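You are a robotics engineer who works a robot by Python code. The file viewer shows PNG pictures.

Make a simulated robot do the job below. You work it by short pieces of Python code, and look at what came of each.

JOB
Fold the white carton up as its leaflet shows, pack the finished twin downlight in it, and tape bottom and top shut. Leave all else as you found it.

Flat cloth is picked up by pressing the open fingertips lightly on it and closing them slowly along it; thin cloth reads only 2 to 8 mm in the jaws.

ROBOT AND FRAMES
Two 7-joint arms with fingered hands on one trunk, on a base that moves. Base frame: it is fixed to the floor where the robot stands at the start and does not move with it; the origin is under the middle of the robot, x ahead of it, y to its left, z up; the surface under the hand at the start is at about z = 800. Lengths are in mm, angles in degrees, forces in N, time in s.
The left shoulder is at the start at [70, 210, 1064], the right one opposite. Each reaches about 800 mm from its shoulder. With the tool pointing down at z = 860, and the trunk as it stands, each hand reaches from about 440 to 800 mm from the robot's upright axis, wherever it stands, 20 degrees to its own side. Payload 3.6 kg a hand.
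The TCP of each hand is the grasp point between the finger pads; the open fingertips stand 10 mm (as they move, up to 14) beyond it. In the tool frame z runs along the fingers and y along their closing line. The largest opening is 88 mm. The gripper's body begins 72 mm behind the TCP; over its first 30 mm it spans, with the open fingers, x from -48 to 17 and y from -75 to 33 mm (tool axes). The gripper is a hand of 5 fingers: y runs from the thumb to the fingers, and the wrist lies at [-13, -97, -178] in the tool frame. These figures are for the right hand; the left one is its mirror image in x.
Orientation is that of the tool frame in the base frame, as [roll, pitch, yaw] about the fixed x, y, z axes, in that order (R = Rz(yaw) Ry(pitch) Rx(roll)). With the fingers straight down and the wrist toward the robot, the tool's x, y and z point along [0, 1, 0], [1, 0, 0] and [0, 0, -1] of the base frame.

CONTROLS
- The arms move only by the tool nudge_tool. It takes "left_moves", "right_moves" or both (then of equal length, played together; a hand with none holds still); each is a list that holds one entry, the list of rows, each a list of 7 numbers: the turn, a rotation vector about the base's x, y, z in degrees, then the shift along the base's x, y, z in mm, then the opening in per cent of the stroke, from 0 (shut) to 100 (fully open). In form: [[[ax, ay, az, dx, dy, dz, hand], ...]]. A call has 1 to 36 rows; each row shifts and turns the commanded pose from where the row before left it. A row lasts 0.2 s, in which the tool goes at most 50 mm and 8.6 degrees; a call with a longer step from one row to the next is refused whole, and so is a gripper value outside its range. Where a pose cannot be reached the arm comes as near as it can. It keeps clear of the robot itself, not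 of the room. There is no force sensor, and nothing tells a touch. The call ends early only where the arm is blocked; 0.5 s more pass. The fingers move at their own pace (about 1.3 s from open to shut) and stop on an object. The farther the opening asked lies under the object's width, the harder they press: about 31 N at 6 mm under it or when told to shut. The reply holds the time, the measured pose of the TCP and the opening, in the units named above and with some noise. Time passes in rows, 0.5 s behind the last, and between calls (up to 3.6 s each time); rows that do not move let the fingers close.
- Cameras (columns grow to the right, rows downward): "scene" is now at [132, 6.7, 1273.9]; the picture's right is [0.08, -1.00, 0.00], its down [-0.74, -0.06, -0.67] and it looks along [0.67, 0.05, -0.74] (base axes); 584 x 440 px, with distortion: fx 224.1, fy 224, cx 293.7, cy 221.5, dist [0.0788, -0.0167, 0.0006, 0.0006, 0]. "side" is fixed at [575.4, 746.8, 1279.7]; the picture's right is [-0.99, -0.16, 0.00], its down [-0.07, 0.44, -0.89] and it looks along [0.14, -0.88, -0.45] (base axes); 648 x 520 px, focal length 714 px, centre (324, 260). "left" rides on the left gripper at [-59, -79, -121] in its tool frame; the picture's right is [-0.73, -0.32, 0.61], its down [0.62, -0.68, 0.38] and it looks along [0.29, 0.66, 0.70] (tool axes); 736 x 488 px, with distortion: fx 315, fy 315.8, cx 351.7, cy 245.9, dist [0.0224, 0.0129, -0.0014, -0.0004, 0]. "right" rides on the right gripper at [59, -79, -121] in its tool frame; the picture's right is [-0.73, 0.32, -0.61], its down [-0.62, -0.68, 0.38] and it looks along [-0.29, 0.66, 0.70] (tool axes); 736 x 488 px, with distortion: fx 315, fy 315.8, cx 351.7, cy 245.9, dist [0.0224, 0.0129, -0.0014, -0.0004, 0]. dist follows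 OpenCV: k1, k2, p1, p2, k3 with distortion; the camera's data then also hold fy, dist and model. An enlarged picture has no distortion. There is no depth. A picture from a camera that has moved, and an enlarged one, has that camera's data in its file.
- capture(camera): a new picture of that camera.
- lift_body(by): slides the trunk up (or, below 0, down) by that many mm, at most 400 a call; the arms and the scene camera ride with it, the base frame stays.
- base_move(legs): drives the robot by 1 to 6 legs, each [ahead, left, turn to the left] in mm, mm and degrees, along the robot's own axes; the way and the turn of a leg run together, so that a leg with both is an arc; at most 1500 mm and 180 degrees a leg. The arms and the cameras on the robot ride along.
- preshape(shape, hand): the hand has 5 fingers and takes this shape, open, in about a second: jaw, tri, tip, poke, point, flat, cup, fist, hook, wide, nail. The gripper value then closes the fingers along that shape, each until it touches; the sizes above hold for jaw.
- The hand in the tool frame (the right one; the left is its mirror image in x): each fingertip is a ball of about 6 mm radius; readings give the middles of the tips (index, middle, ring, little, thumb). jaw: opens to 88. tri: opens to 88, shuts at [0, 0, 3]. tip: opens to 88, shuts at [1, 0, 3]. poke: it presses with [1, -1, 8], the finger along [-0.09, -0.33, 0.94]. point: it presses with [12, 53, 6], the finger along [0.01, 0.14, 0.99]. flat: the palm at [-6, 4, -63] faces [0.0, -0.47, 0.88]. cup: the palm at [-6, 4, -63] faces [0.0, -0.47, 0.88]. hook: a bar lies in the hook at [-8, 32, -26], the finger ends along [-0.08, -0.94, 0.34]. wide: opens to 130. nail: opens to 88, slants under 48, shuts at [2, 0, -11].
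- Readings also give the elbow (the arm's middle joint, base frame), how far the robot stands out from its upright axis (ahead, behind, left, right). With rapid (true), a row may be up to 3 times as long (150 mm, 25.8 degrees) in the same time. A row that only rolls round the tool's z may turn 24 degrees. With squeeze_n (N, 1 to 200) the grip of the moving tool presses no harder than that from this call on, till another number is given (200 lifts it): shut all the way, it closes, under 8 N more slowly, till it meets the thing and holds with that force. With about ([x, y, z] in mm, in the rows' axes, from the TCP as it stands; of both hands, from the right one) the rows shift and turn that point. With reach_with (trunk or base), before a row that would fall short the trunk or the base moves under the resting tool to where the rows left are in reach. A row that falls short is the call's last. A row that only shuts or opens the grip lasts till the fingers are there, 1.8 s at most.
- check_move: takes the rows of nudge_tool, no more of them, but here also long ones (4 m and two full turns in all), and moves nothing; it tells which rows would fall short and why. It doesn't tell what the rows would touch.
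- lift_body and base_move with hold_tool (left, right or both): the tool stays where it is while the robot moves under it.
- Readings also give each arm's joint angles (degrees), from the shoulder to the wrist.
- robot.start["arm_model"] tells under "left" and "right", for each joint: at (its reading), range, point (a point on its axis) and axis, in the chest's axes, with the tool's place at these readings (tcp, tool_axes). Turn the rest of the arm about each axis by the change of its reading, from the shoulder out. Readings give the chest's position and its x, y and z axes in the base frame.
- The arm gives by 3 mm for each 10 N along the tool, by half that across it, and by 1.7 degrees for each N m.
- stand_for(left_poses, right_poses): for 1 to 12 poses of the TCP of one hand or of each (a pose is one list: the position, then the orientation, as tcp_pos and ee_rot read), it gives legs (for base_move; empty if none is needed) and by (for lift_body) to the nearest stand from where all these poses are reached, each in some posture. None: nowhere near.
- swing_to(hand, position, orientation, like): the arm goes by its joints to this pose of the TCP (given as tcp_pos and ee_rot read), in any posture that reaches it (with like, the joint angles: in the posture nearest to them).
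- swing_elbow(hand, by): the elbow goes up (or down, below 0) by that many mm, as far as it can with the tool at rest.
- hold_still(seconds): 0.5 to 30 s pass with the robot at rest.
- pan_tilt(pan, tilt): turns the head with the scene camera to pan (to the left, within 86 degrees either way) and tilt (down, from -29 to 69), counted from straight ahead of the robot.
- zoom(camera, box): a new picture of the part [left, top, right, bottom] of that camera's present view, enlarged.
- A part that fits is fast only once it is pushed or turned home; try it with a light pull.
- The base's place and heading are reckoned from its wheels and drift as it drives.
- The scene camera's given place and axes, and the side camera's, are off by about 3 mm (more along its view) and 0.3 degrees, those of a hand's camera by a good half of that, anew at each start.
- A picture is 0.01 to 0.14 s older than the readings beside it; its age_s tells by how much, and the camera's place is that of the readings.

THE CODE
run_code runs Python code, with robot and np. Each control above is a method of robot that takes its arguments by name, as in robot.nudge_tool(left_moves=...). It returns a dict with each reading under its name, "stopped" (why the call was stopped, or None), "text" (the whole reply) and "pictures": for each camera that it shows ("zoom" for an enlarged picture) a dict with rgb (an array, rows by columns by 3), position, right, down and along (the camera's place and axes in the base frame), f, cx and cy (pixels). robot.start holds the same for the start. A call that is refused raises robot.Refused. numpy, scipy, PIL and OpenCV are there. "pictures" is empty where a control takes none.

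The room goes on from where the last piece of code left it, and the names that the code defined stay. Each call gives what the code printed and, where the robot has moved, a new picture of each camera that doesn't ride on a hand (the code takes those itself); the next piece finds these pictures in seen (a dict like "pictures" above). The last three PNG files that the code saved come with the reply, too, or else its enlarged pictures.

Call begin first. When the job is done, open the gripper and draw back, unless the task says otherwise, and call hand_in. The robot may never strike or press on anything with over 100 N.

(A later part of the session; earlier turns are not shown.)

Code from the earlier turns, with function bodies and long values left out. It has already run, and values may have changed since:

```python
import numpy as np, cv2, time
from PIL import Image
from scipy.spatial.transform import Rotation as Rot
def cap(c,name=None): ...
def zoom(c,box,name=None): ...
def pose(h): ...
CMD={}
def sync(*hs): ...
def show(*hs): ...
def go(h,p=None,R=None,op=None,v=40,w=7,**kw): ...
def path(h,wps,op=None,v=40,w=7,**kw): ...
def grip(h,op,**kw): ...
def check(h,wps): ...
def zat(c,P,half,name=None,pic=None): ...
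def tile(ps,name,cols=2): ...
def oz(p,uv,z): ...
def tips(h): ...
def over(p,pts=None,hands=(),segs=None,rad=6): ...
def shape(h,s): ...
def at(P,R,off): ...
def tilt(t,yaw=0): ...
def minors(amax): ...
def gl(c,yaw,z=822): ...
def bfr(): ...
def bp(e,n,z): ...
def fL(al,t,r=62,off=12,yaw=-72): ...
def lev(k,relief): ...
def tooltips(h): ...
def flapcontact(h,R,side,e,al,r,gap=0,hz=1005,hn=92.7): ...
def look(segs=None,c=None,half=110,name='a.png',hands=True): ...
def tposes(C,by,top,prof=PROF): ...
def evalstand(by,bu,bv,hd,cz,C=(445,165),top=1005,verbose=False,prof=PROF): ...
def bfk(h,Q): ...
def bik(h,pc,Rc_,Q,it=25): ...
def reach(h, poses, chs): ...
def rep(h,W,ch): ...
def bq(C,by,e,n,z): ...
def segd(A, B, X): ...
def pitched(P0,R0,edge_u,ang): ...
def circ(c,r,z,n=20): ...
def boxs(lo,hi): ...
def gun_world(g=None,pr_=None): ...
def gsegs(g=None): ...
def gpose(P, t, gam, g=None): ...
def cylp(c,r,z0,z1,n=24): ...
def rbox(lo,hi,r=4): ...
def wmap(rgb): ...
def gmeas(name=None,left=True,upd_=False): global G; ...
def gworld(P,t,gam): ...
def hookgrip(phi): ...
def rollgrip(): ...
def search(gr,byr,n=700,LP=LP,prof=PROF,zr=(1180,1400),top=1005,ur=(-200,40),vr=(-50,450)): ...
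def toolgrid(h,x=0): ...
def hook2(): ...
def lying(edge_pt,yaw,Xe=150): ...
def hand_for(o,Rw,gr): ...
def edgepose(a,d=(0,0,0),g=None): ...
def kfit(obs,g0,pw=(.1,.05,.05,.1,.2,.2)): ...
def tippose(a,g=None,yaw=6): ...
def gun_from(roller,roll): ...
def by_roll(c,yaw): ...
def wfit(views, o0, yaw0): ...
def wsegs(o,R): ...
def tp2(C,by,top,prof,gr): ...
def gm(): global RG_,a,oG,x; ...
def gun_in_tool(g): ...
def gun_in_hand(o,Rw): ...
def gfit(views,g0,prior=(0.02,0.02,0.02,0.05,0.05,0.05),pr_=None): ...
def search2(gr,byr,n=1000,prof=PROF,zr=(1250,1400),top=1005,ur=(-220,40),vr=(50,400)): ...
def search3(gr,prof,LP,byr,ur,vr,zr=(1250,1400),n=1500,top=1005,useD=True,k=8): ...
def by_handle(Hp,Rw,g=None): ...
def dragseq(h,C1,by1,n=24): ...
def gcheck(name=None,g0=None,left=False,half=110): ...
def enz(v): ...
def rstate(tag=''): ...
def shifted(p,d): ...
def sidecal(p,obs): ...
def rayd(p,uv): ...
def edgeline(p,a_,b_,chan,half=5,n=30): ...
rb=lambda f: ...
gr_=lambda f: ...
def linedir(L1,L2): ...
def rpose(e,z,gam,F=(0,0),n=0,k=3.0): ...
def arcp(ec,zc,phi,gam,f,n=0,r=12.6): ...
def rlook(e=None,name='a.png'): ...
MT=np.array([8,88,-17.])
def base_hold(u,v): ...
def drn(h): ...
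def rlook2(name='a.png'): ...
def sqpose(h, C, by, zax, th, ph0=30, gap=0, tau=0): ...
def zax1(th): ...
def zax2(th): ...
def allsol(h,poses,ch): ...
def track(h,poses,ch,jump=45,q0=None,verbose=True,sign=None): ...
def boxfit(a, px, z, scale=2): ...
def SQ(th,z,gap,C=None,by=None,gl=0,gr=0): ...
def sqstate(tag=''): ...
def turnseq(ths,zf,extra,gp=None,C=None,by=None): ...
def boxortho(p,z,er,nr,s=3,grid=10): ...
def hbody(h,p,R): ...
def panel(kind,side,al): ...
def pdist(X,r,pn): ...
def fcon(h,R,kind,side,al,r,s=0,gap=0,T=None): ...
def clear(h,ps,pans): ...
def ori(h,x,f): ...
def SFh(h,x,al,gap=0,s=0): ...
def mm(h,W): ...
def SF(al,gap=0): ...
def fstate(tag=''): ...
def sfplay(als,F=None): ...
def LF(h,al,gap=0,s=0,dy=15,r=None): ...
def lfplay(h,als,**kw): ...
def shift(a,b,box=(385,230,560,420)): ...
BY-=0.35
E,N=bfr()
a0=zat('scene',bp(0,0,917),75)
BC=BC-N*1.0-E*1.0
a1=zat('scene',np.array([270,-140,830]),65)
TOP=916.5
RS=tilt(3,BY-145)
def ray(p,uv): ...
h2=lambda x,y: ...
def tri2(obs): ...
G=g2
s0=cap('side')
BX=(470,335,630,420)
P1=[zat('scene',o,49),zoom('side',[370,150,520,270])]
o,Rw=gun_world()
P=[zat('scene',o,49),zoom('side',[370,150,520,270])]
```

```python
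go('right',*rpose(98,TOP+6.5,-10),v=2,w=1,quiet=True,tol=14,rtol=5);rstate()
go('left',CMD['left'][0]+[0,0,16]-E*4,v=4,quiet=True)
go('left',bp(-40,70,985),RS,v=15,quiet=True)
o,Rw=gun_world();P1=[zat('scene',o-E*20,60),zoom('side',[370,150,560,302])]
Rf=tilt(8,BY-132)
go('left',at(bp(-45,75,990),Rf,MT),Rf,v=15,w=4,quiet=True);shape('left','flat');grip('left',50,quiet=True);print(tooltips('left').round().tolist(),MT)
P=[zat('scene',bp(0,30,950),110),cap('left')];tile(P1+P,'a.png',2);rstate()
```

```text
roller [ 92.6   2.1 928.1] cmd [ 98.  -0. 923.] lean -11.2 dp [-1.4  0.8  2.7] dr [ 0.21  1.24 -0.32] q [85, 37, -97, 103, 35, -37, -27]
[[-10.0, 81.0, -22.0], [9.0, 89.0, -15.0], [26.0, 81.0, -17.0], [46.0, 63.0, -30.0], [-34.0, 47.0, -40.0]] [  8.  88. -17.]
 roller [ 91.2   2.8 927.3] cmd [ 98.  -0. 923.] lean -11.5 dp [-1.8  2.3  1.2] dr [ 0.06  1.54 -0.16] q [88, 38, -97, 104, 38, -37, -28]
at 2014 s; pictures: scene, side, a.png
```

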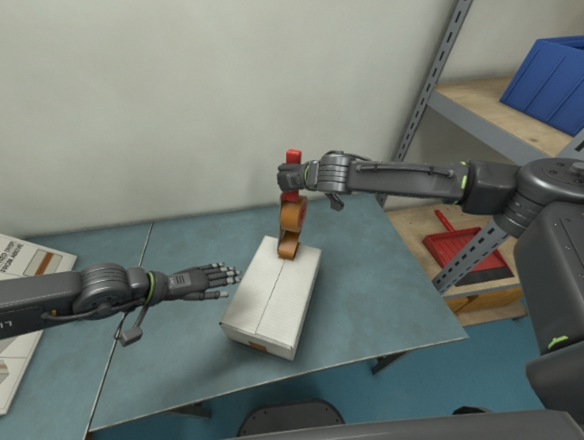

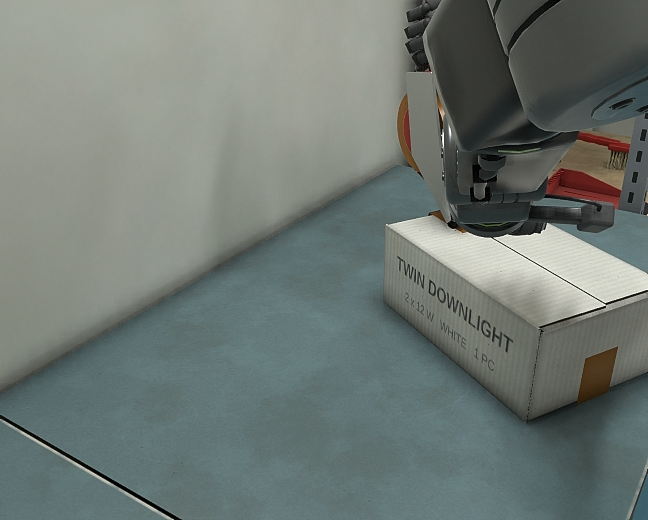

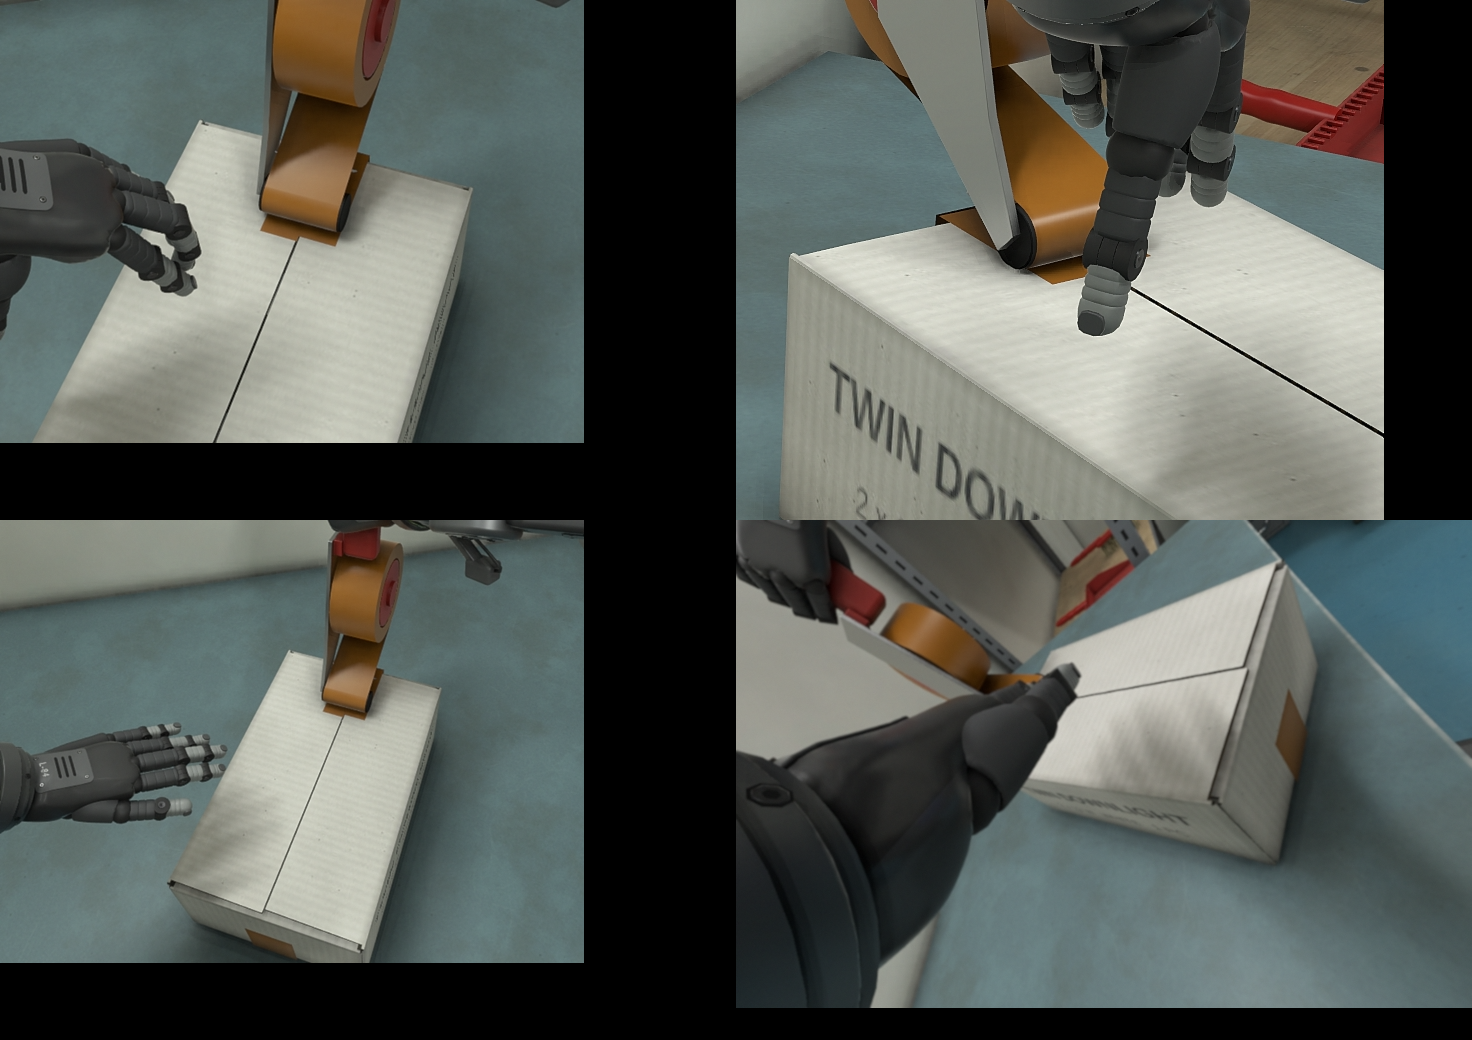

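```python
def seatleft(e=-45,n=60,z0=932,want=5.5):
    go('left',at(bp(e,n,z0+12),Rf,MT),Rf,v=12,quiet=True)
    for z in np.arange(z0,905,-2.0):
        go('left',at(bp(e,n,z),Rf,MT),Rf,v=3,quiet=True);dp=pose('left')[0]-CMD['left'][0]
        if dp[2]>want: break
    print('left',z,dp.round(1),np.array([enz(t-BC) for t in tips('left')]).round().tolist())
seatleft()
a0=zat('scene',bp(-100,0,917),60)
for e,z,g_ in [(84,TOP+7.5,-7),(68,TOP+7.5,-4),(52,TOP+7.5,-2),(38,TOP+7.5,0)]:
    go('right',*rpose(e,z,g_,n=-1.5),v=4,w=1.5,quiet=True,tol=14,rtol=5);rstate()
a1=zat('scene',bp(-100,0,917),60);print(shift(a0,a1,(100,200,500,430)))
o,Rw=gun_world();P=[zat('scene',o,70),cap('left')];tile(P,'a.png',2)
```

```text
STOP/NOTE: None [] {}
left: p=[399.04 334.03 882.  ] z=[  8. -17. -98.] y=[ 35. -92.  19.] op=0.2 elb=[ 231.  675. 1182.] q=[  46.   68.  -90.  119. -115.   16.  164.] dp=[ 1.74 -3.29  5.08] dr=[-2.6  -1.61  0.33]
  chest [  21.06  208.56 1281.1 ] t 2026.5
Traceback (most recent call last):
  File "code292", line 7, in <module>
    seatleft()
    ~~~~~~~~^^
  File "code292", line 4, in seatleft
    go('left',at(bp(e,n,z),Rf,MT),Rf,v=3,quiet=True);dp=pose('left')[0]-CMD['left'][0]
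    ~~^^^^^^^^^^^^^^^^^^^^^^^^^^^^^^^^^^^^^^^^^^^^^^
  File "code8", line 35, in go
    return play({h:mkseq(h,[(p,R)],v,w)},None if op is None else {h:op},**kw)
  File "code25", line 17, in play
    sync(*seqs);raise RuntimeError('stopped or off course')
                ^^^^^^^^^^^^^^^^^^^^^^^^^^^^^^^^^^^^^^^^^^^
RuntimeError: stopped or off course
at 2026 s; pictures: scene, side
```

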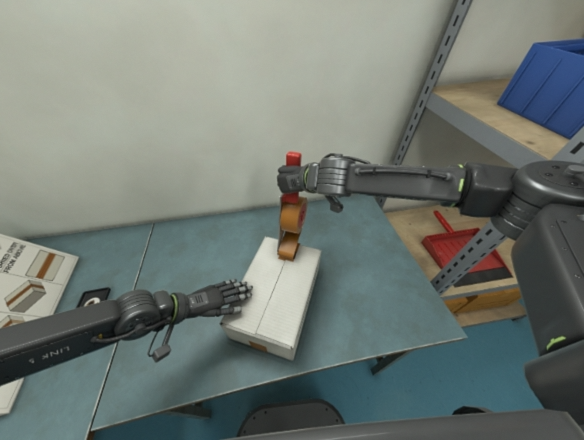

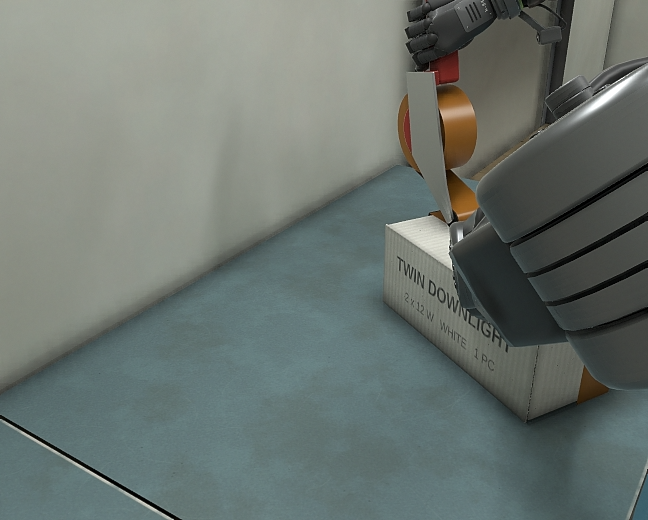

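```python
CMD['left']=(at(bp(-45,60,906),Rf,MT),Rf)
go('left',at(bp(-45,60,912),Rf,MT),Rf,v=3,rtol=5);print(np.array([enz(t-BC) for t in tips('left')]).round().tolist())
def seatleft(e=-45,n=60,z0=930,want=1.8):
    go('left',at(bp(e,n,z0+8),Rf,MT),Rf,v=12,quiet=True)
    for z in np.arange(z0,900,-2.0):
        go('left',at(bp(e,n,z),Rf,MT),Rf,v=3,quiet=True,rtol=5);dr=np.degrees(Rot.from_matrix(pose('left')[1]@Rf.T).magnitude())
        if dr>want: break
    print('left',z,round(dr,1),np.array([enz(t-BC) for t in tips('left')]).round().tolist())
a0=zat('scene',bp(-100,0,917),60)
for e,z,g_ in [(84,TOP+7.5,-7),(68,TOP+7.5,-4),(52,TOP+7.5,-2),(38,TOP+7.5,0)]:
    go('right',*rpose(e,z,g_,n=-1.5),v=4,w=1.5,quiet=True,tol=14,rtol=5);rstate()
a1=zat('scene',bp(-100,0,917),60);print(shift(a0,a1,(100,200,500,430)))
o,Rw=gun_world();P=[zat('scene',o,70),cap('left')];tile(P,'a.png',2)
```

```text
left: p=[397.13 333.39 886.1 ] z=[  7. -16. -98.] y=[ 34. -92.  18.] op=0.2 elb=[ 228.  679. 1184.] q=[  46.   69.  -90.  120. -115.   18.  165.] dp=[-0.17 -3.92  3.18] dr=[-1.79 -1.2   0.24]
  chest [  21.95  208.52 1281.7 ] t 2027.5
[[-63.0, 49.0, 918.0], [-42.0, 56.0, 917.0], [-37.0, 77.0, 919.0], [-39.0, 103.0, 927.0], [-105.0, 55.0, 933.0]]
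 roller [ 77.9   1.2 928. ] cmd [ 84.   -1.5 924. ] lean -8.0 dp [-2.7  1.3  2.2] dr [ 0.34  1.02 -0.15] q [85, 38, -95, 110, 29, -43, -24]
 roller [ 64.    0.5 927.5] cmd [ 68.   -1.5 924. ] lean -4.9 dp [-1.1  1.4  2.1] dr [ 0.08  0.85 -0.14] q [84, 38, -94, 116, 23, -49, -21]
 roller [ 47.6  -1.8 928.3] cmd [ 52.   -1.5 924. ] lean -3.2 dp [-0.4 -0.6  2.6] dr [ 0.01  1.15 -0.18] q [83, 38, -94, 120, 20, -54, -19]
 roller [ 33.8  -0.4 928.4] cmd [ 38.   -1.5 924. ] lean -0.9 dp [-1.2  0.5  3.3] dr [ 0.13  0.86 -0.11] q [82, 36, -93, 124, 16, -59, -18]
[-0.3 -0. ]
at 2035 s; pictures: scene, side, a.png
```

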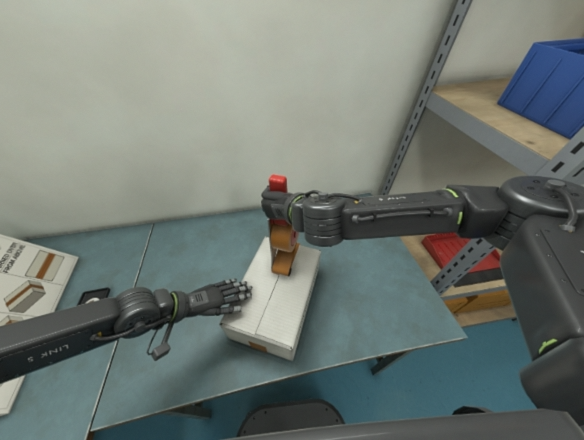

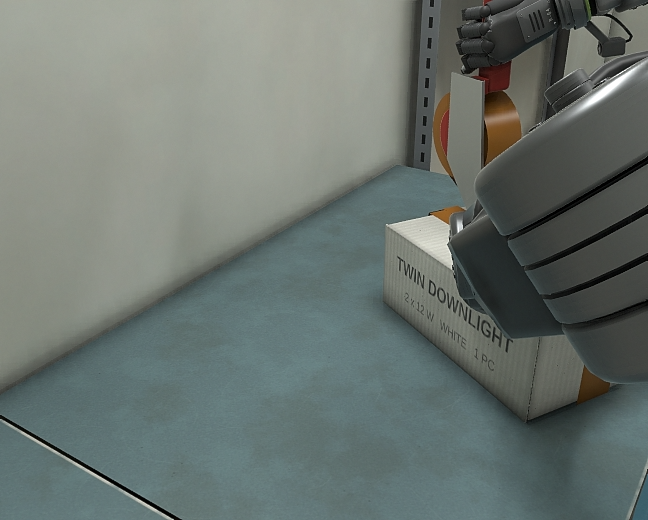

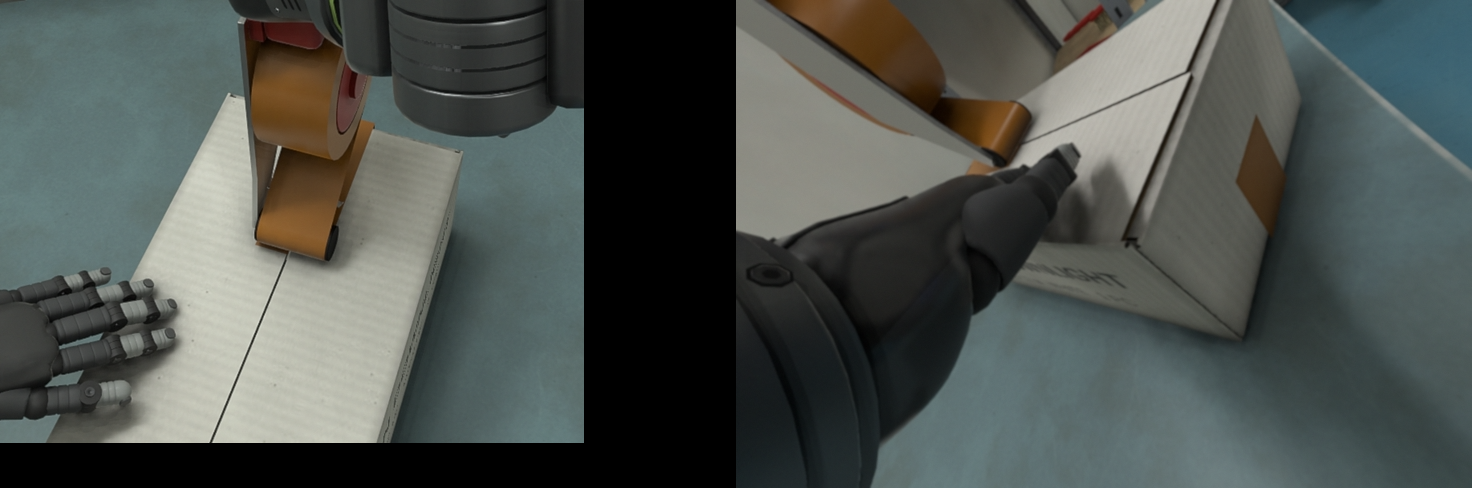

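```python
go('right',*rpose(36,TOP+18,0,n=-1),v=3,quiet=True);go('left',at(bp(-45,62,942),Rf,MT),Rf,v=6,quiet=True,rtol=5);rstate()
base_hold(-95,256);sync();rstate();show('left')
base_hold(-215,298);sync();rstate();show('left')
robot.pan_tilt(pan=-9,tilt=40)
a=zat('scene',bp(-30,0,917),65);Image.fromarray(boxortho(a,915.5,(-170,170),(-120,120),3,20)).save('a.png')
```

```text
roller [ 35.3   1.4 935.8] cmd [ 36.   -1.  934.5] lean 0.1 dp [-1.1  2.   1.5] dr [ 0.1  -0.11 -0.  ] q [82, 36, -93, 125, 16, -61, -18]
base [-94.12 261.39   0.  ] -4.199999999999999 None {}
 roller [ 36.5   2.1 934. ] cmd [ 36.5   2.1 934. ] lean 0.1 dp [0. 0. 0.] dr [0. 0. 0.] q [86, 36, -95, 100, 26, -37, -29]
left: p=[397.63 337.89 911.6 ] z=[  5. -13. -99.] y=[ 35. -93.  14.] op=0.2 elb=[ 186.  672. 1168.] q=[ 55.  52. -83. 100. -96.  32. 153.] dp=[0. 0. 0.] dr=[0. 0. 0.]
  chest [ -90.25  255.45 1284.5 ] t 2041.6
base [-214.04  295.75    0.  ] -4.300000000000001 None {}
 roller [ 40.2   2.7 935.4] cmd [ 40.2   2.7 935.4] lean 0.1 dp [0. 0. 0.] dr [0. 0. 0.] q [97, 20, -117, 61, 63, -8, -50]
left: p=[400.79 337.45 911.2 ] z=[  5. -13. -99.] y=[ 35. -93.  14.] op=0.2 elb=[ 127.  607. 1149.] q=[ 60.  30. -76.  64. -79.  42. 130.] dp=[0. 0. 0.] dr=[0. 0. 0.]
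  chest [-208.86  293.48 1283.9 ] t 2044.8
at 2046 s; pictures: scene, side, a.png
```

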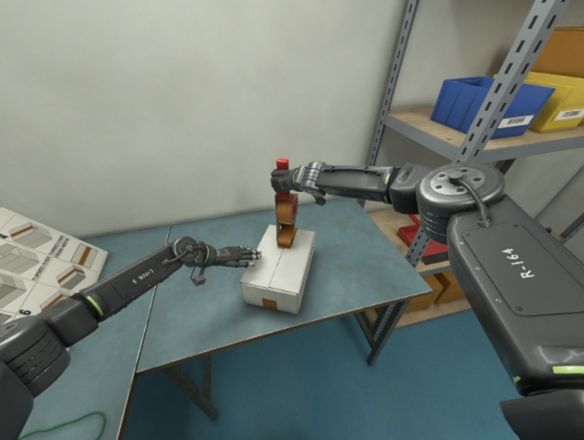

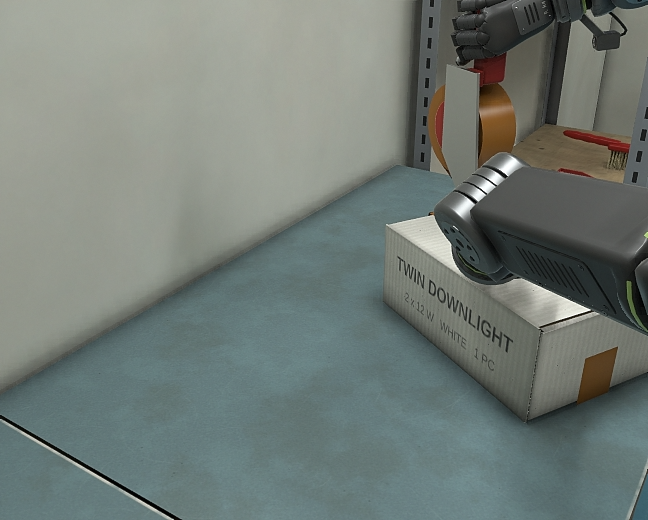

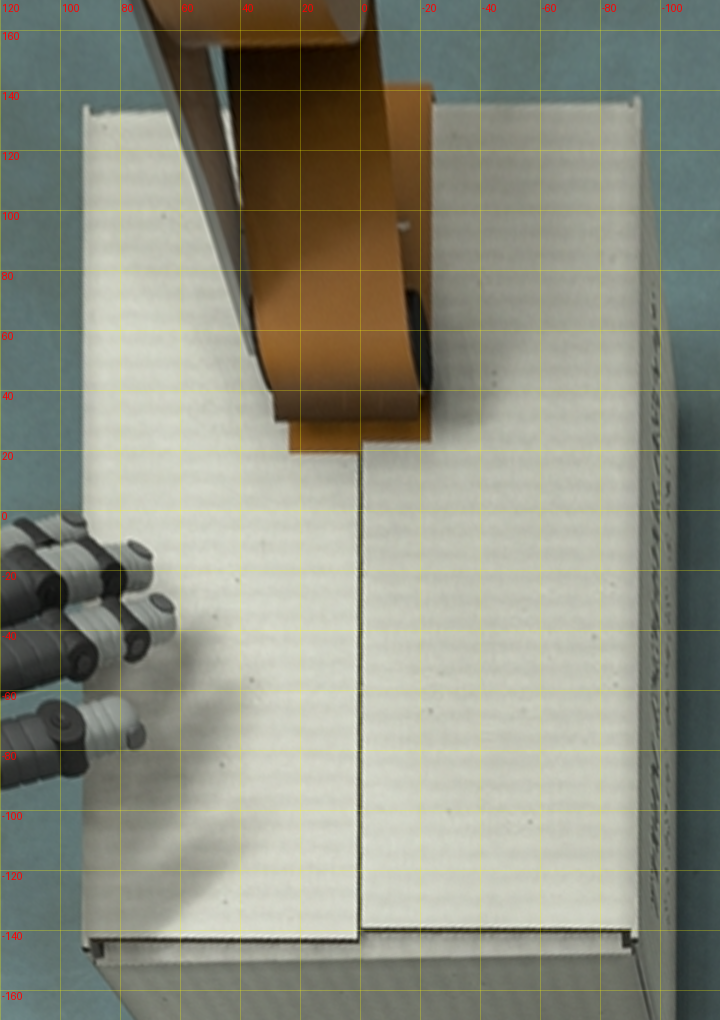

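```python
BC=BC-E*4.3
seatleft(-45,60,928,1.9)
a0=zat('scene',bp(-120,-40,880),49)
go('right',*rpose(44,TOP+16,0,n=0),v=3,quiet=True);rstate()
for e,z,g_ in [(43,TOP+8,0),(25,TOP+7.5,4),(5,TOP+7.5,9),(-15,TOP+7.5,14),(-35,TOP+7.5,19)]:
    go('right',*rpose(e,z,g_,n=0),v=4,w=1.5,quiet=True,tol=14,rtol=5);rstate()
a1=zat('scene',bp(-120,-40,880),49);print(shift(a0,a1,(250,200,500,400)))
P=rlook2()
```

```text
left 904.0 2.3 [[-63.0, 51.0, 921.0], [-45.0, 59.0, 918.0], [-38.0, 79.0, 919.0], [-42.0, 106.0, 925.0], [-108.0, 58.0, 931.0]]
 roller [ 43.7  -2.2 933.2] cmd [ 44.    0.  932.5] lean 0.3 dp [-1.5 -3.1  1.3] dr [ 0.35 -0.33  0.22] q [96, 21, -115, 62, 61, -8, -50]
 roller [ 38.2  -2.6 927.1] cmd [ 43.    0.  924.5] lean -0.5 dp [-3.2 -2.4  2. ] dr [-0.02  0.46  0.08] q [96, 20, -117, 61, 63, -8, -50]
 roller [ 20.4  -1.8 929.3] cmd [ 25.   0. 924.] lean 3.4 dp [-2.3 -2.2  4.6] dr [ 0.05  0.62 -0.22] q [87, 27, -98, 74, 36, -21, -42]
 roller [ -0.8  -2.8 929.4] cmd [  5.   0. 924.] lean 8.7 dp [-4.7 -2.   5.1] dr [-0.17  0.31  0.18] q [81, 31, -90, 86, 20, -31, -37]
 roller [-17.1  -3.1 929.1] cmd [-15.   0. 924.] lean 14.1 dp [-2.3 -3.3  5.2] dr [ 0.04 -0.06 -0.  ] q [76, 32, -87, 96, 8, -39, -34]
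 roller [-36.8  -3.7 928.7] cmd [-35.   0. 924.] lean 19.6 dp [-4.3 -2.9  4.7] dr [-0.2  -0.65  0.25] q [72, 32, -86, 104, -2, -47, -32]
[ 4.8 -1.5]
at 2071 s; pictures: scene, side, a.png
```

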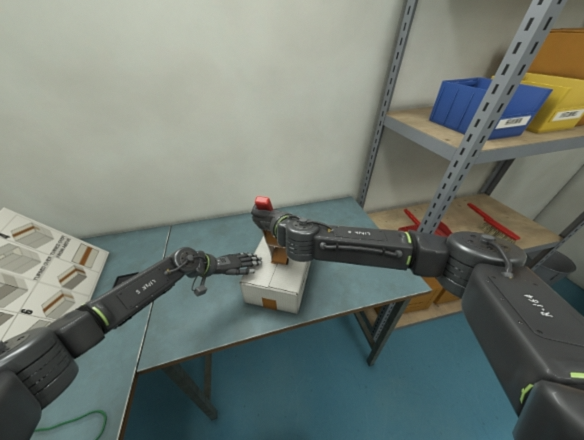

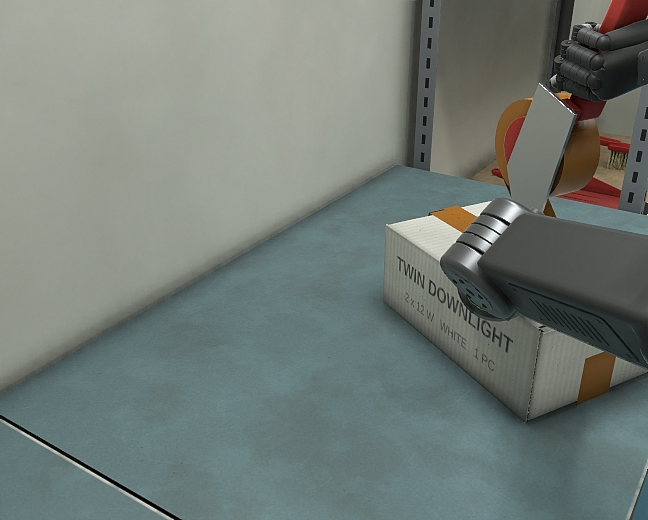

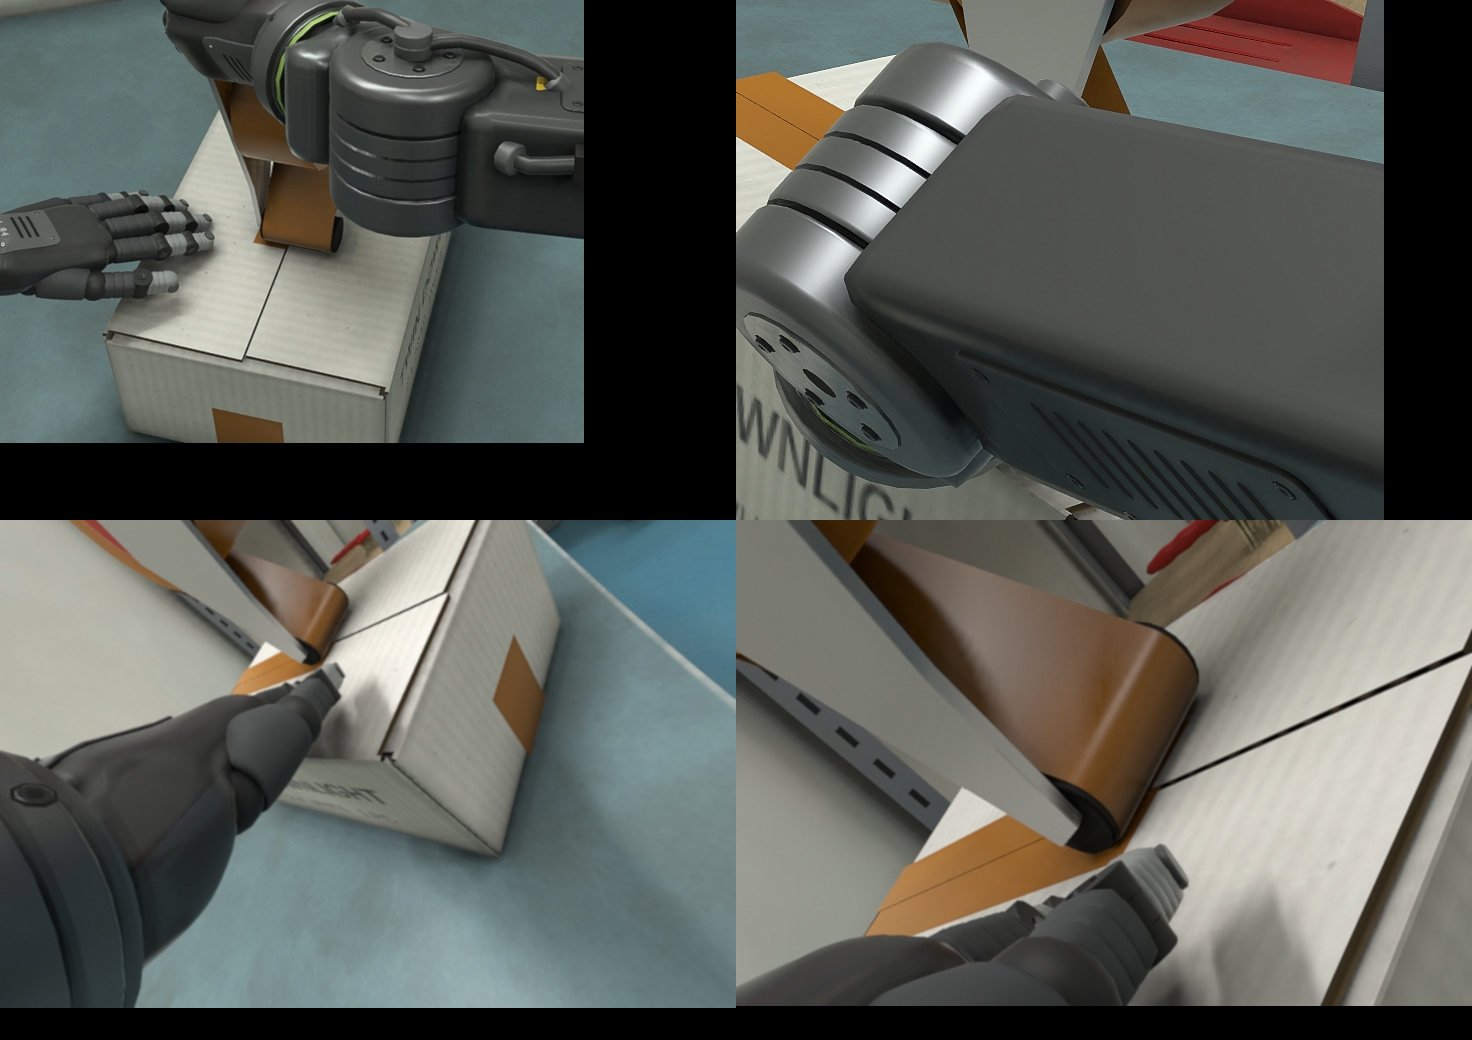

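```python
r=check('right',[rpose(-80,TOP+7.5,32,n=3),rpose(-130,TOP+7,47,n=3),rpose(-165,TOP,52,n=3),rpose(-152,TOP-62,54,n=2),rpose(-155,TOP-62,36,n=2),rpose(-200,TOP-58,44,n=2)])
for e,z,g_ in [(-55,TOP+7.5,25),(-75,TOP+7.5,31),(-95,TOP+7,37),(-113,TOP+7,43),(-130,TOP+7,48)]:
    go('right',*rpose(e,z,g_,n=3),v=4,w=1.5,quiet=True,tol=14,rtol=5);rstate()
P=rlook2()
```

```text
right every row is in reach
right fingertips at the last pose, as now bent (base frame): [[284.0, 241.0, 1039.0], [281.0, 249.0, 1047.0], [275.0, 256.0, 1057.0], [272.0, 265.0, 1064.0], [315.0, 223.0, 1032.0]]
 roller [-54.   -2.1 928.8] cmd [-55.   3. 924.] lean 26.0 dp [-2.6 -5.2  4.6] dr [ 0.03 -0.96  0.1 ] q [68, 31, -86, 111, -12, -54, -32]
 roller [-73.3  -0.6 929.3] cmd [-75.   3. 924.] lean 32.4 dp [-3.6 -3.6  4.4] dr [ 0.02 -1.44 -0.02] q [64, 29, -89, 116, -23, -62, -33]
 roller [-94.8  -0.4 928.3] cmd [-95.    3.  923.5] lean 38.5 dp [-5.1 -2.8  3.1] dr [-0.19 -1.48  0.05] q [61, 26, -93, 119, -32, -69, -36]
 roller [-108.4   -0.4  931.6] cmd [-113.     3.   923.5] lean 44.7 dp [-1.2 -3.3  5.7] dr [ 0.03 -1.67 -0.1 ] q [49, 24, -88, 119, -44, -68, -45]
 roller [-127.1   -0.9  929.4] cmd [-130.     3.   923.5] lean 50.0 dp [-3.6 -3.4  2.5] dr [-0.07 -1.96 -0.2 ] q [43, 21, -89, 119, -54, -69, -49]
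at 2084 s; pictures: scene, side, a.png
```

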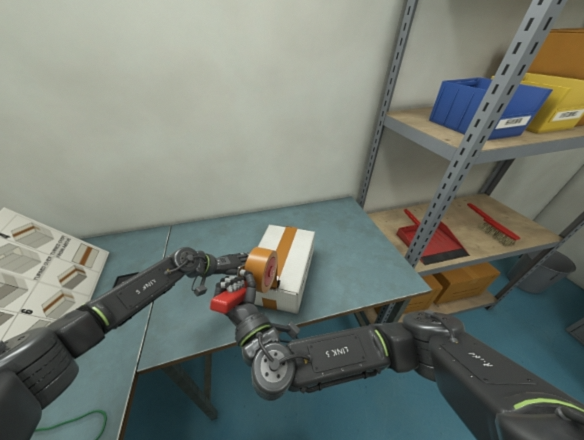

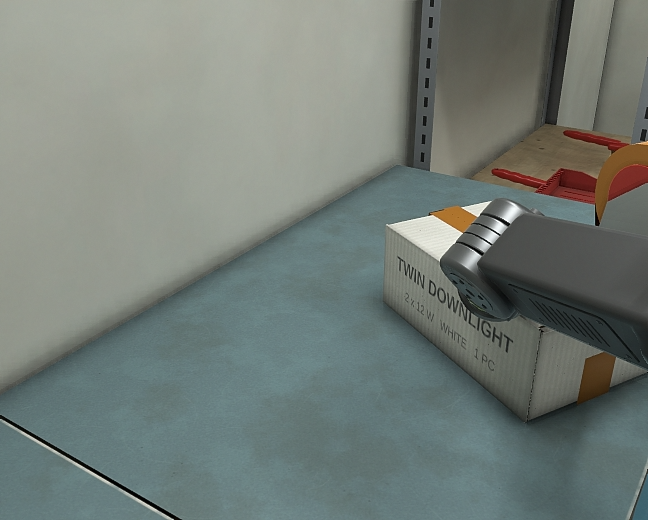

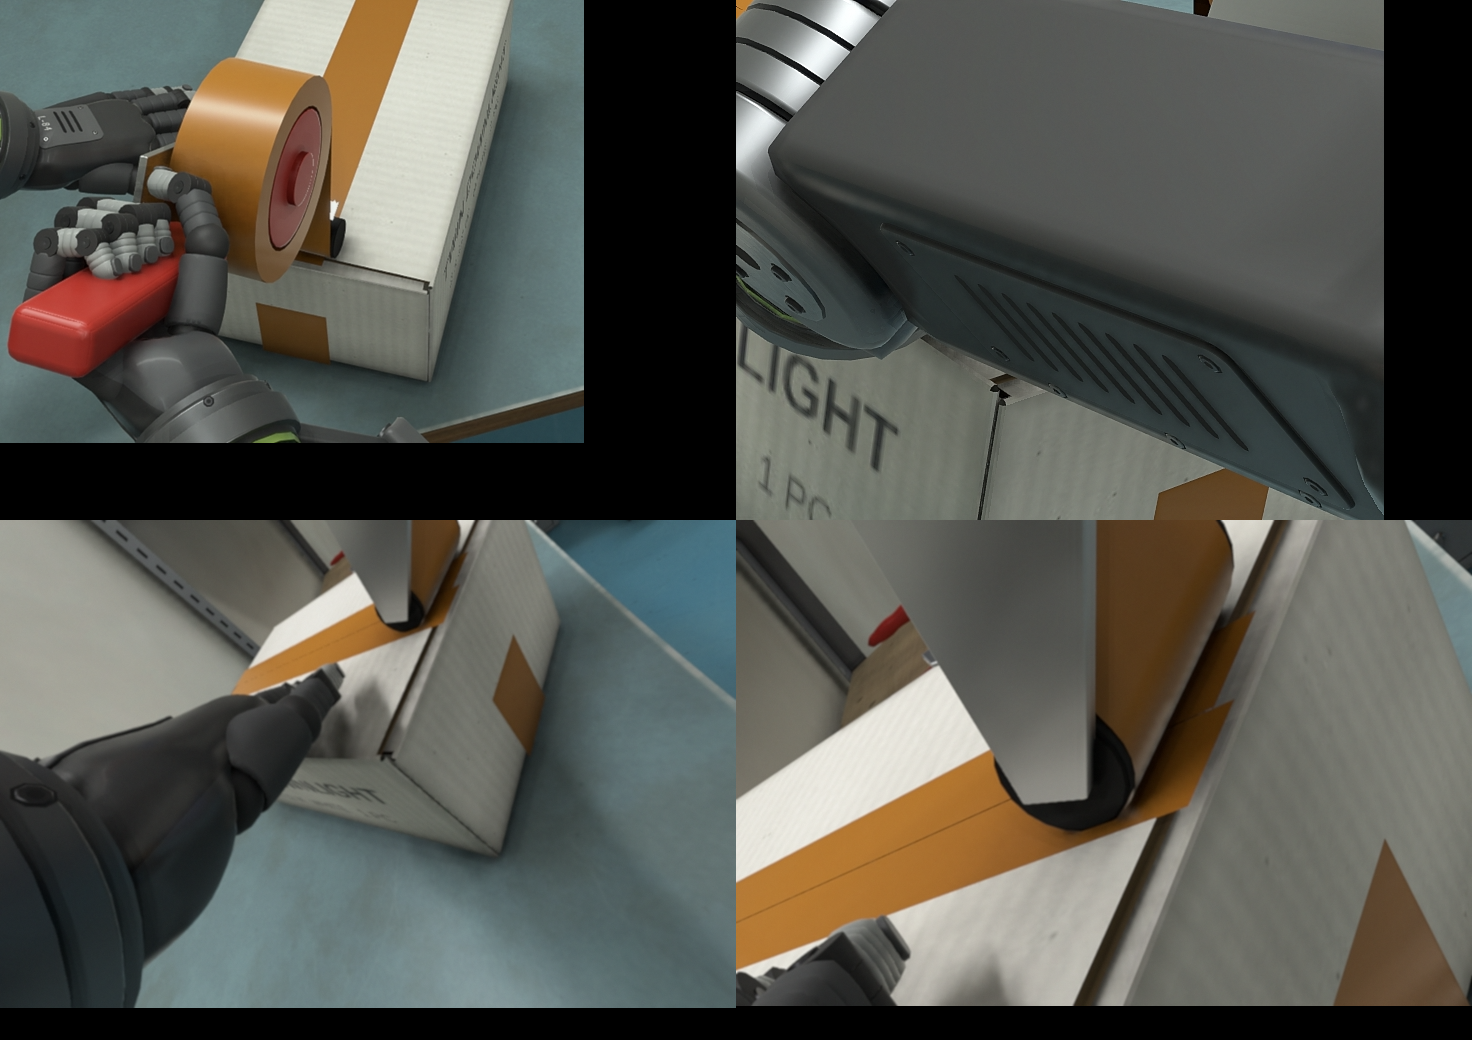

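```python
obs=[(P[3],(0,0,25.7),(328,250)),(P[0],(0,0,-25.7),(338.5,236))]
g3=kfit(obs,G,pw=(.3,.1,.1,.2,.4,.4));print(G,g3);print(enz(gun_world(g3)[0]-BC),enz(gun_world()[0]-BC))
print([enz(oz(P[3],uv,915.5)-BC).round(1) for uv in ((412,301),(453,285),(497,182))])
tile([over(p,segs=gsegs(g3)) for p in (P[0],P[3],cap('right'))],'a.png',2)
```

```text
rms 0.13871461540376206
[  9.85  24.15  -5.93 -13.9   -6.85 -59.03] [ 10.57  22.98  -6.22 -15.45  -7.06 -59.12]
[-128.09   -5.51  930.71] [-127.1    -0.94  929.41]
[array([-134.8,   19.4,  915.5]), array([-142.5,   19.1,  915.5]), array([-142.4,   -4.1,  915.5])]
at 2084 s; pictures: a.png
```

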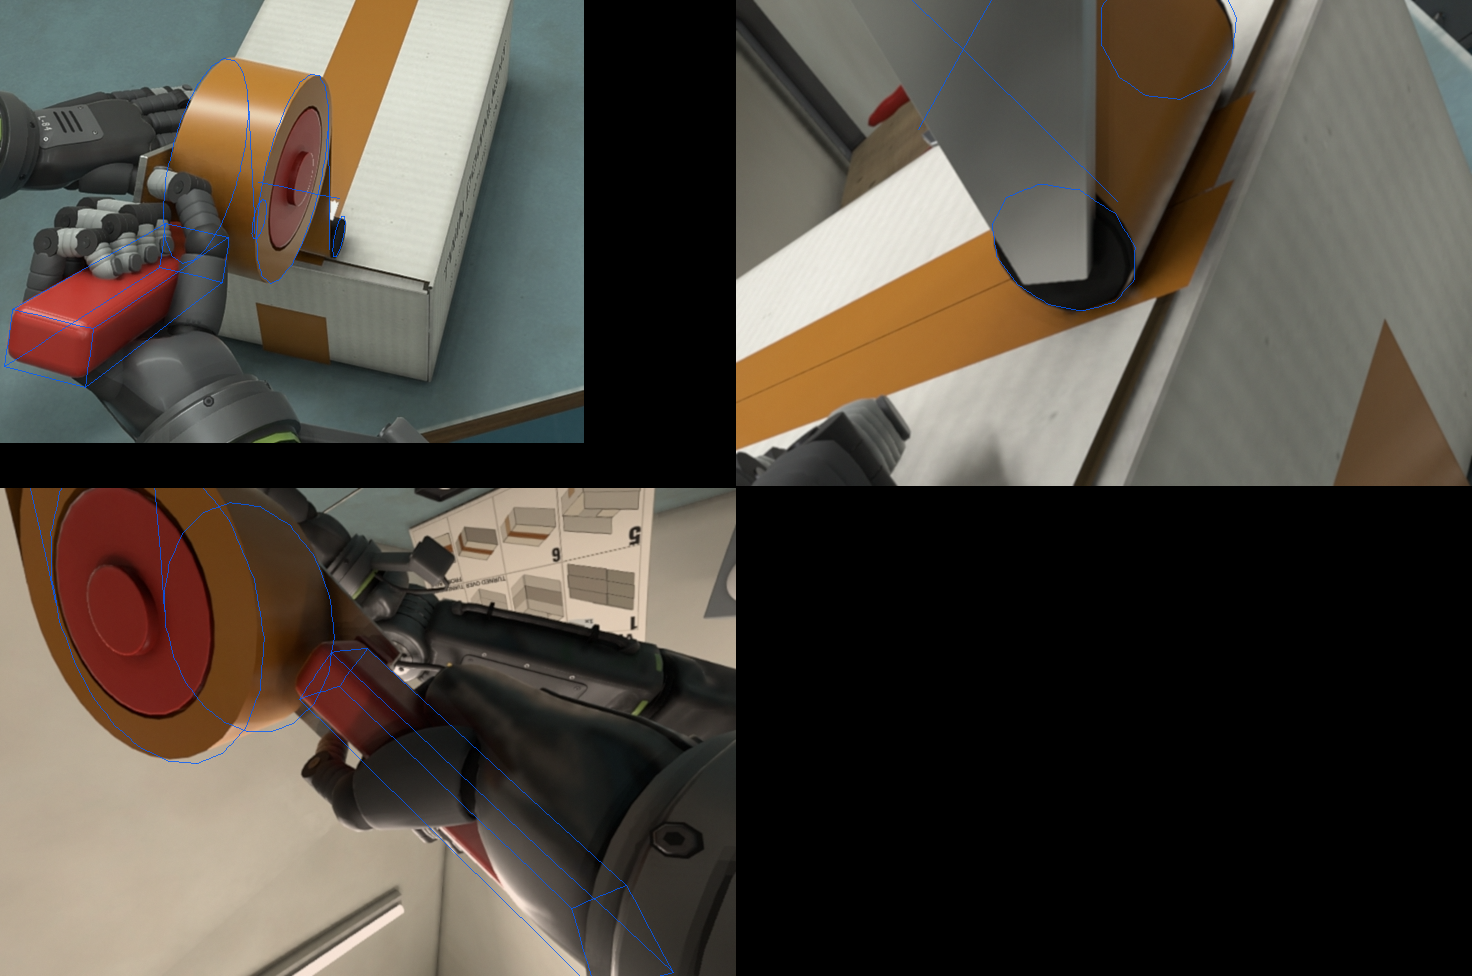

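```python
for e,z,g_ in [(-141,TOP+8,50),(-150,TOP+7,51),(-157,TOP+4,52),(-163,TOP-1,52),(-163,TOP-6,52)]:
    go('right',*rpose(e,z,g_,n=4),v=3,w=1.5,quiet=True,tol=14,rtol=5);rstate()
P1=[zat('scene',gun_world()[0],60),zat('left',gun_world()[0],130)]
for e,z,g_ in [(-157,TOP-7,52),(-152,TOP-7,52),(-148,TOP-8,52)]:
    go('right',*rpose(e,z,g_,n=3),v=2,w=1.5,quiet=True,tol=14,rtol=5);rstate()
    if enz(Rot.from_matrix(pose('right')[1]@CMD['right'][1].T).as_rotvec(degrees=True))[1]>1.3: break
tile(P1+[zat('scene',gun_world()[0],60),zat('left',gun_world()[0],130)],'a.png',2)
```

```text
roller [-139.2    0.9  929.7] cmd [-141.     4.   924.5] lean 51.5 dp [-3.2 -3.5  2.5] dr [ 0.15 -1.52 -0.06] q [38, 20, -88, 119, -59, -68, -52]
 roller [-150.7    0.3  922.9] cmd [-150.     4.   923.5] lean 51.4 dp [-1.9 -4.1 -1.2] dr [ 0.08 -0.36  0.08] q [35, 19, -87, 119, -60, -67, -53]
 roller [-157.3   -2.2  920.4] cmd [-157.     4.   920.5] lean 52.3 dp [-1.2 -6.5 -0.6] dr [ 0.03 -0.27  0.08] q [34, 19, -88, 118, -63, -68, -53]
 roller [-164.9    1.3  915.3] cmd [-163.     4.   915.5] lean 52.3 dp [-3.  -3.2 -0.8] dr [ 0.09 -0.31  0.11] q [33, 18, -89, 118, -64, -68, -52]
 roller [-163.4    1.   911.7] cmd [-163.     4.   910.5] lean 52.3 dp [-1.4 -3.5  0.6] dr [ 0.09 -0.31  0.11] q [33, 18, -89, 117, -65, -68, -52]
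 roller [-157.9   -2.4  910.8] cmd [-157.     3.   909.5] lean 52.3 dp [-1.9 -5.6  0.8] dr [ 0.03 -0.27  0.08] q [33, 19, -89, 117, -65, -67, -51]
 roller [-154.    -1.4  911. ] cmd [-152.     3.   909.5] lean 52.3 dp [-2.9 -4.7  1. ] dr [ 0.03 -0.27  0.08] q [34, 19, -89, 116, -64, -67, -50]
 roller [-151.1    0.3  907.7] cmd [-148.     3.   908.5] lean 51.9 dp [-2.6 -3.5 -0.5] dr [0.12 0.15 0.21] q [34, 19, -88, 116, -64, -66, -50]
at 2095 s; pictures: scene, side, a.png
```

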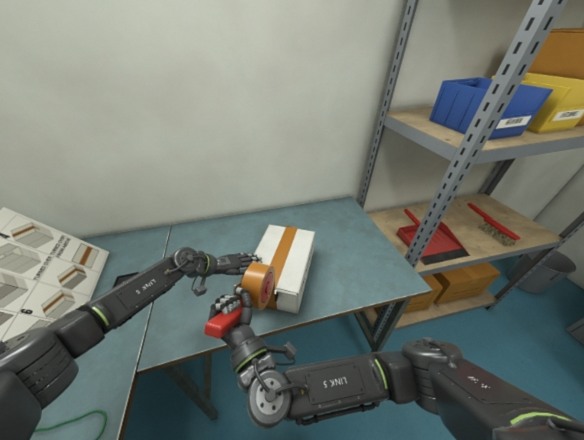

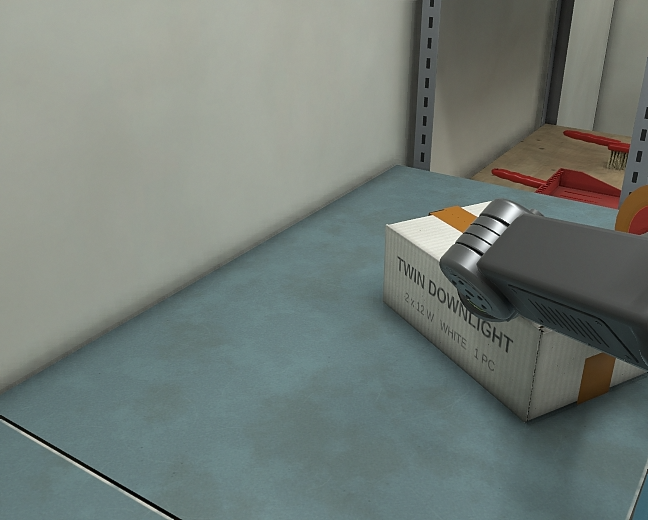

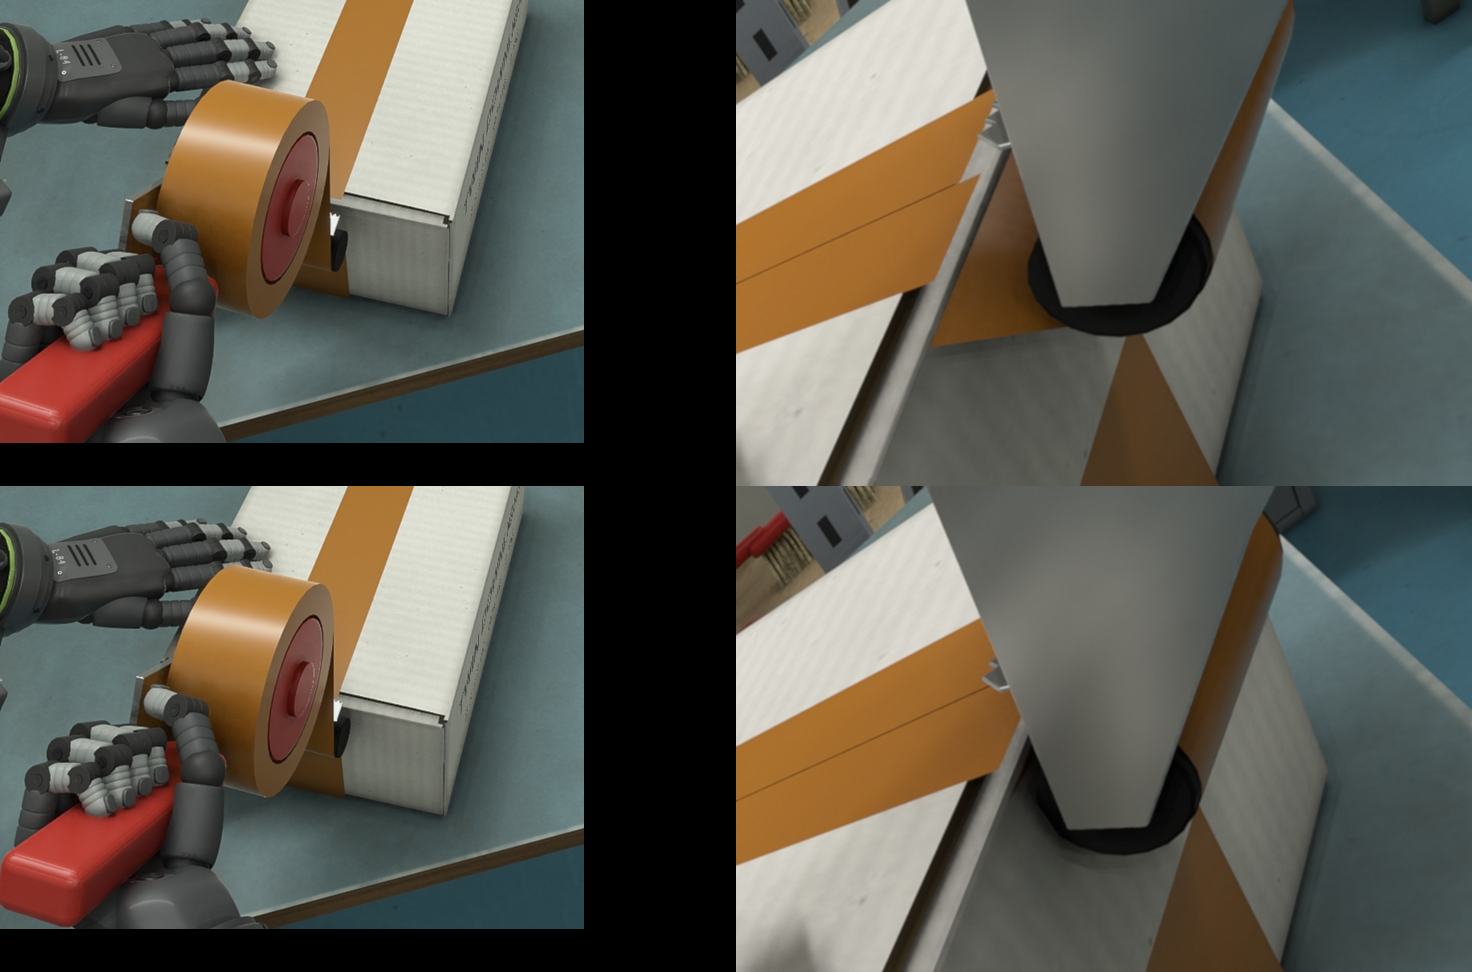

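```python
s0=cap('side');BX=(385,260,540,420)
for e,z,g_ in [(-144,TOP-8,52),(-142,TOP-9,52),(-142,TOP-20,52.5),(-142,TOP-32,53),(-142,TOP-44,53.5),(-142,TOP-54,54),(-142,TOP-62,54)]:
    go('right',*rpose(e,z,g_,n=5),v=3,w=1.5,quiet=True,tol=14,rtol=5);rstate();print(shift(s0,cap('side'),BX))
o=gun_world()[0]+[0,0,20];tile([zat('scene',o,55),zat('left',o,130)],'a.png',2)
```

```text
roller [-150.7    0.6  906.7] cmd [-144.     5.   908.5] lean 51.1 dp [-3.9 -4.9 -0.1] dr [0.12 0.85 0.05] q [34, 19, -88, 116, -63, -66, -50]
[ 0.  -0.1]
 roller [-150.1    1.4  904.6] cmd [-142.     5.   907.5] lean 50.9 dp [-4.4 -3.8 -0.7] dr [0.04 1.14 0.05] q [34, 19, -88, 116, -63, -66, -50]
[ 0. -0.]
 roller [-149.2    1.8  896.6] cmd [-142.     5.   896.5] lean 51.7 dp [-4.6 -3.4  1.7] dr [0.04 0.81 0.04] q [33, 19, -88, 114, -65, -66, -48]
[ 0. -0.]
 roller [-149.3    2.6  880.7] cmd [-142.     5.   884.5] lean 52.1 dp [-4.2 -3.1 -1.9] dr [ 0.25  0.94 -0.09] q [32, 19, -89, 111, -68, -65, -45]
[ 0. -0.]
 roller [-148.5    1.7  871.1] cmd [-142.     5.   872.5] lean 52.7 dp [-4.  -2.4  0. ] dr [-0.17  0.76 -0.19] q [32, 18, -90, 109, -70, -65, -43]
[ 0. -0.]
 roller [-148.7    2.3  861.4] cmd [-142.     5.   862.5] lean 52.9 dp [-3.3 -2.8  1. ] dr [-0.03  1.06  0.11] q [31, 18, -90, 107, -72, -65, -41]
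[ 0.  -0.1]
 roller [-149.9    1.3  852.8] cmd [-142.     5.   854.5] lean 53.0 dp [-4.7 -4.3  0.3] dr [0.03 1.02 0.25] q [31, 18, -91, 106, -74, -65, -39]
[ 0. -0.]
at 2103 s; pictures: scene, side, a.png
```

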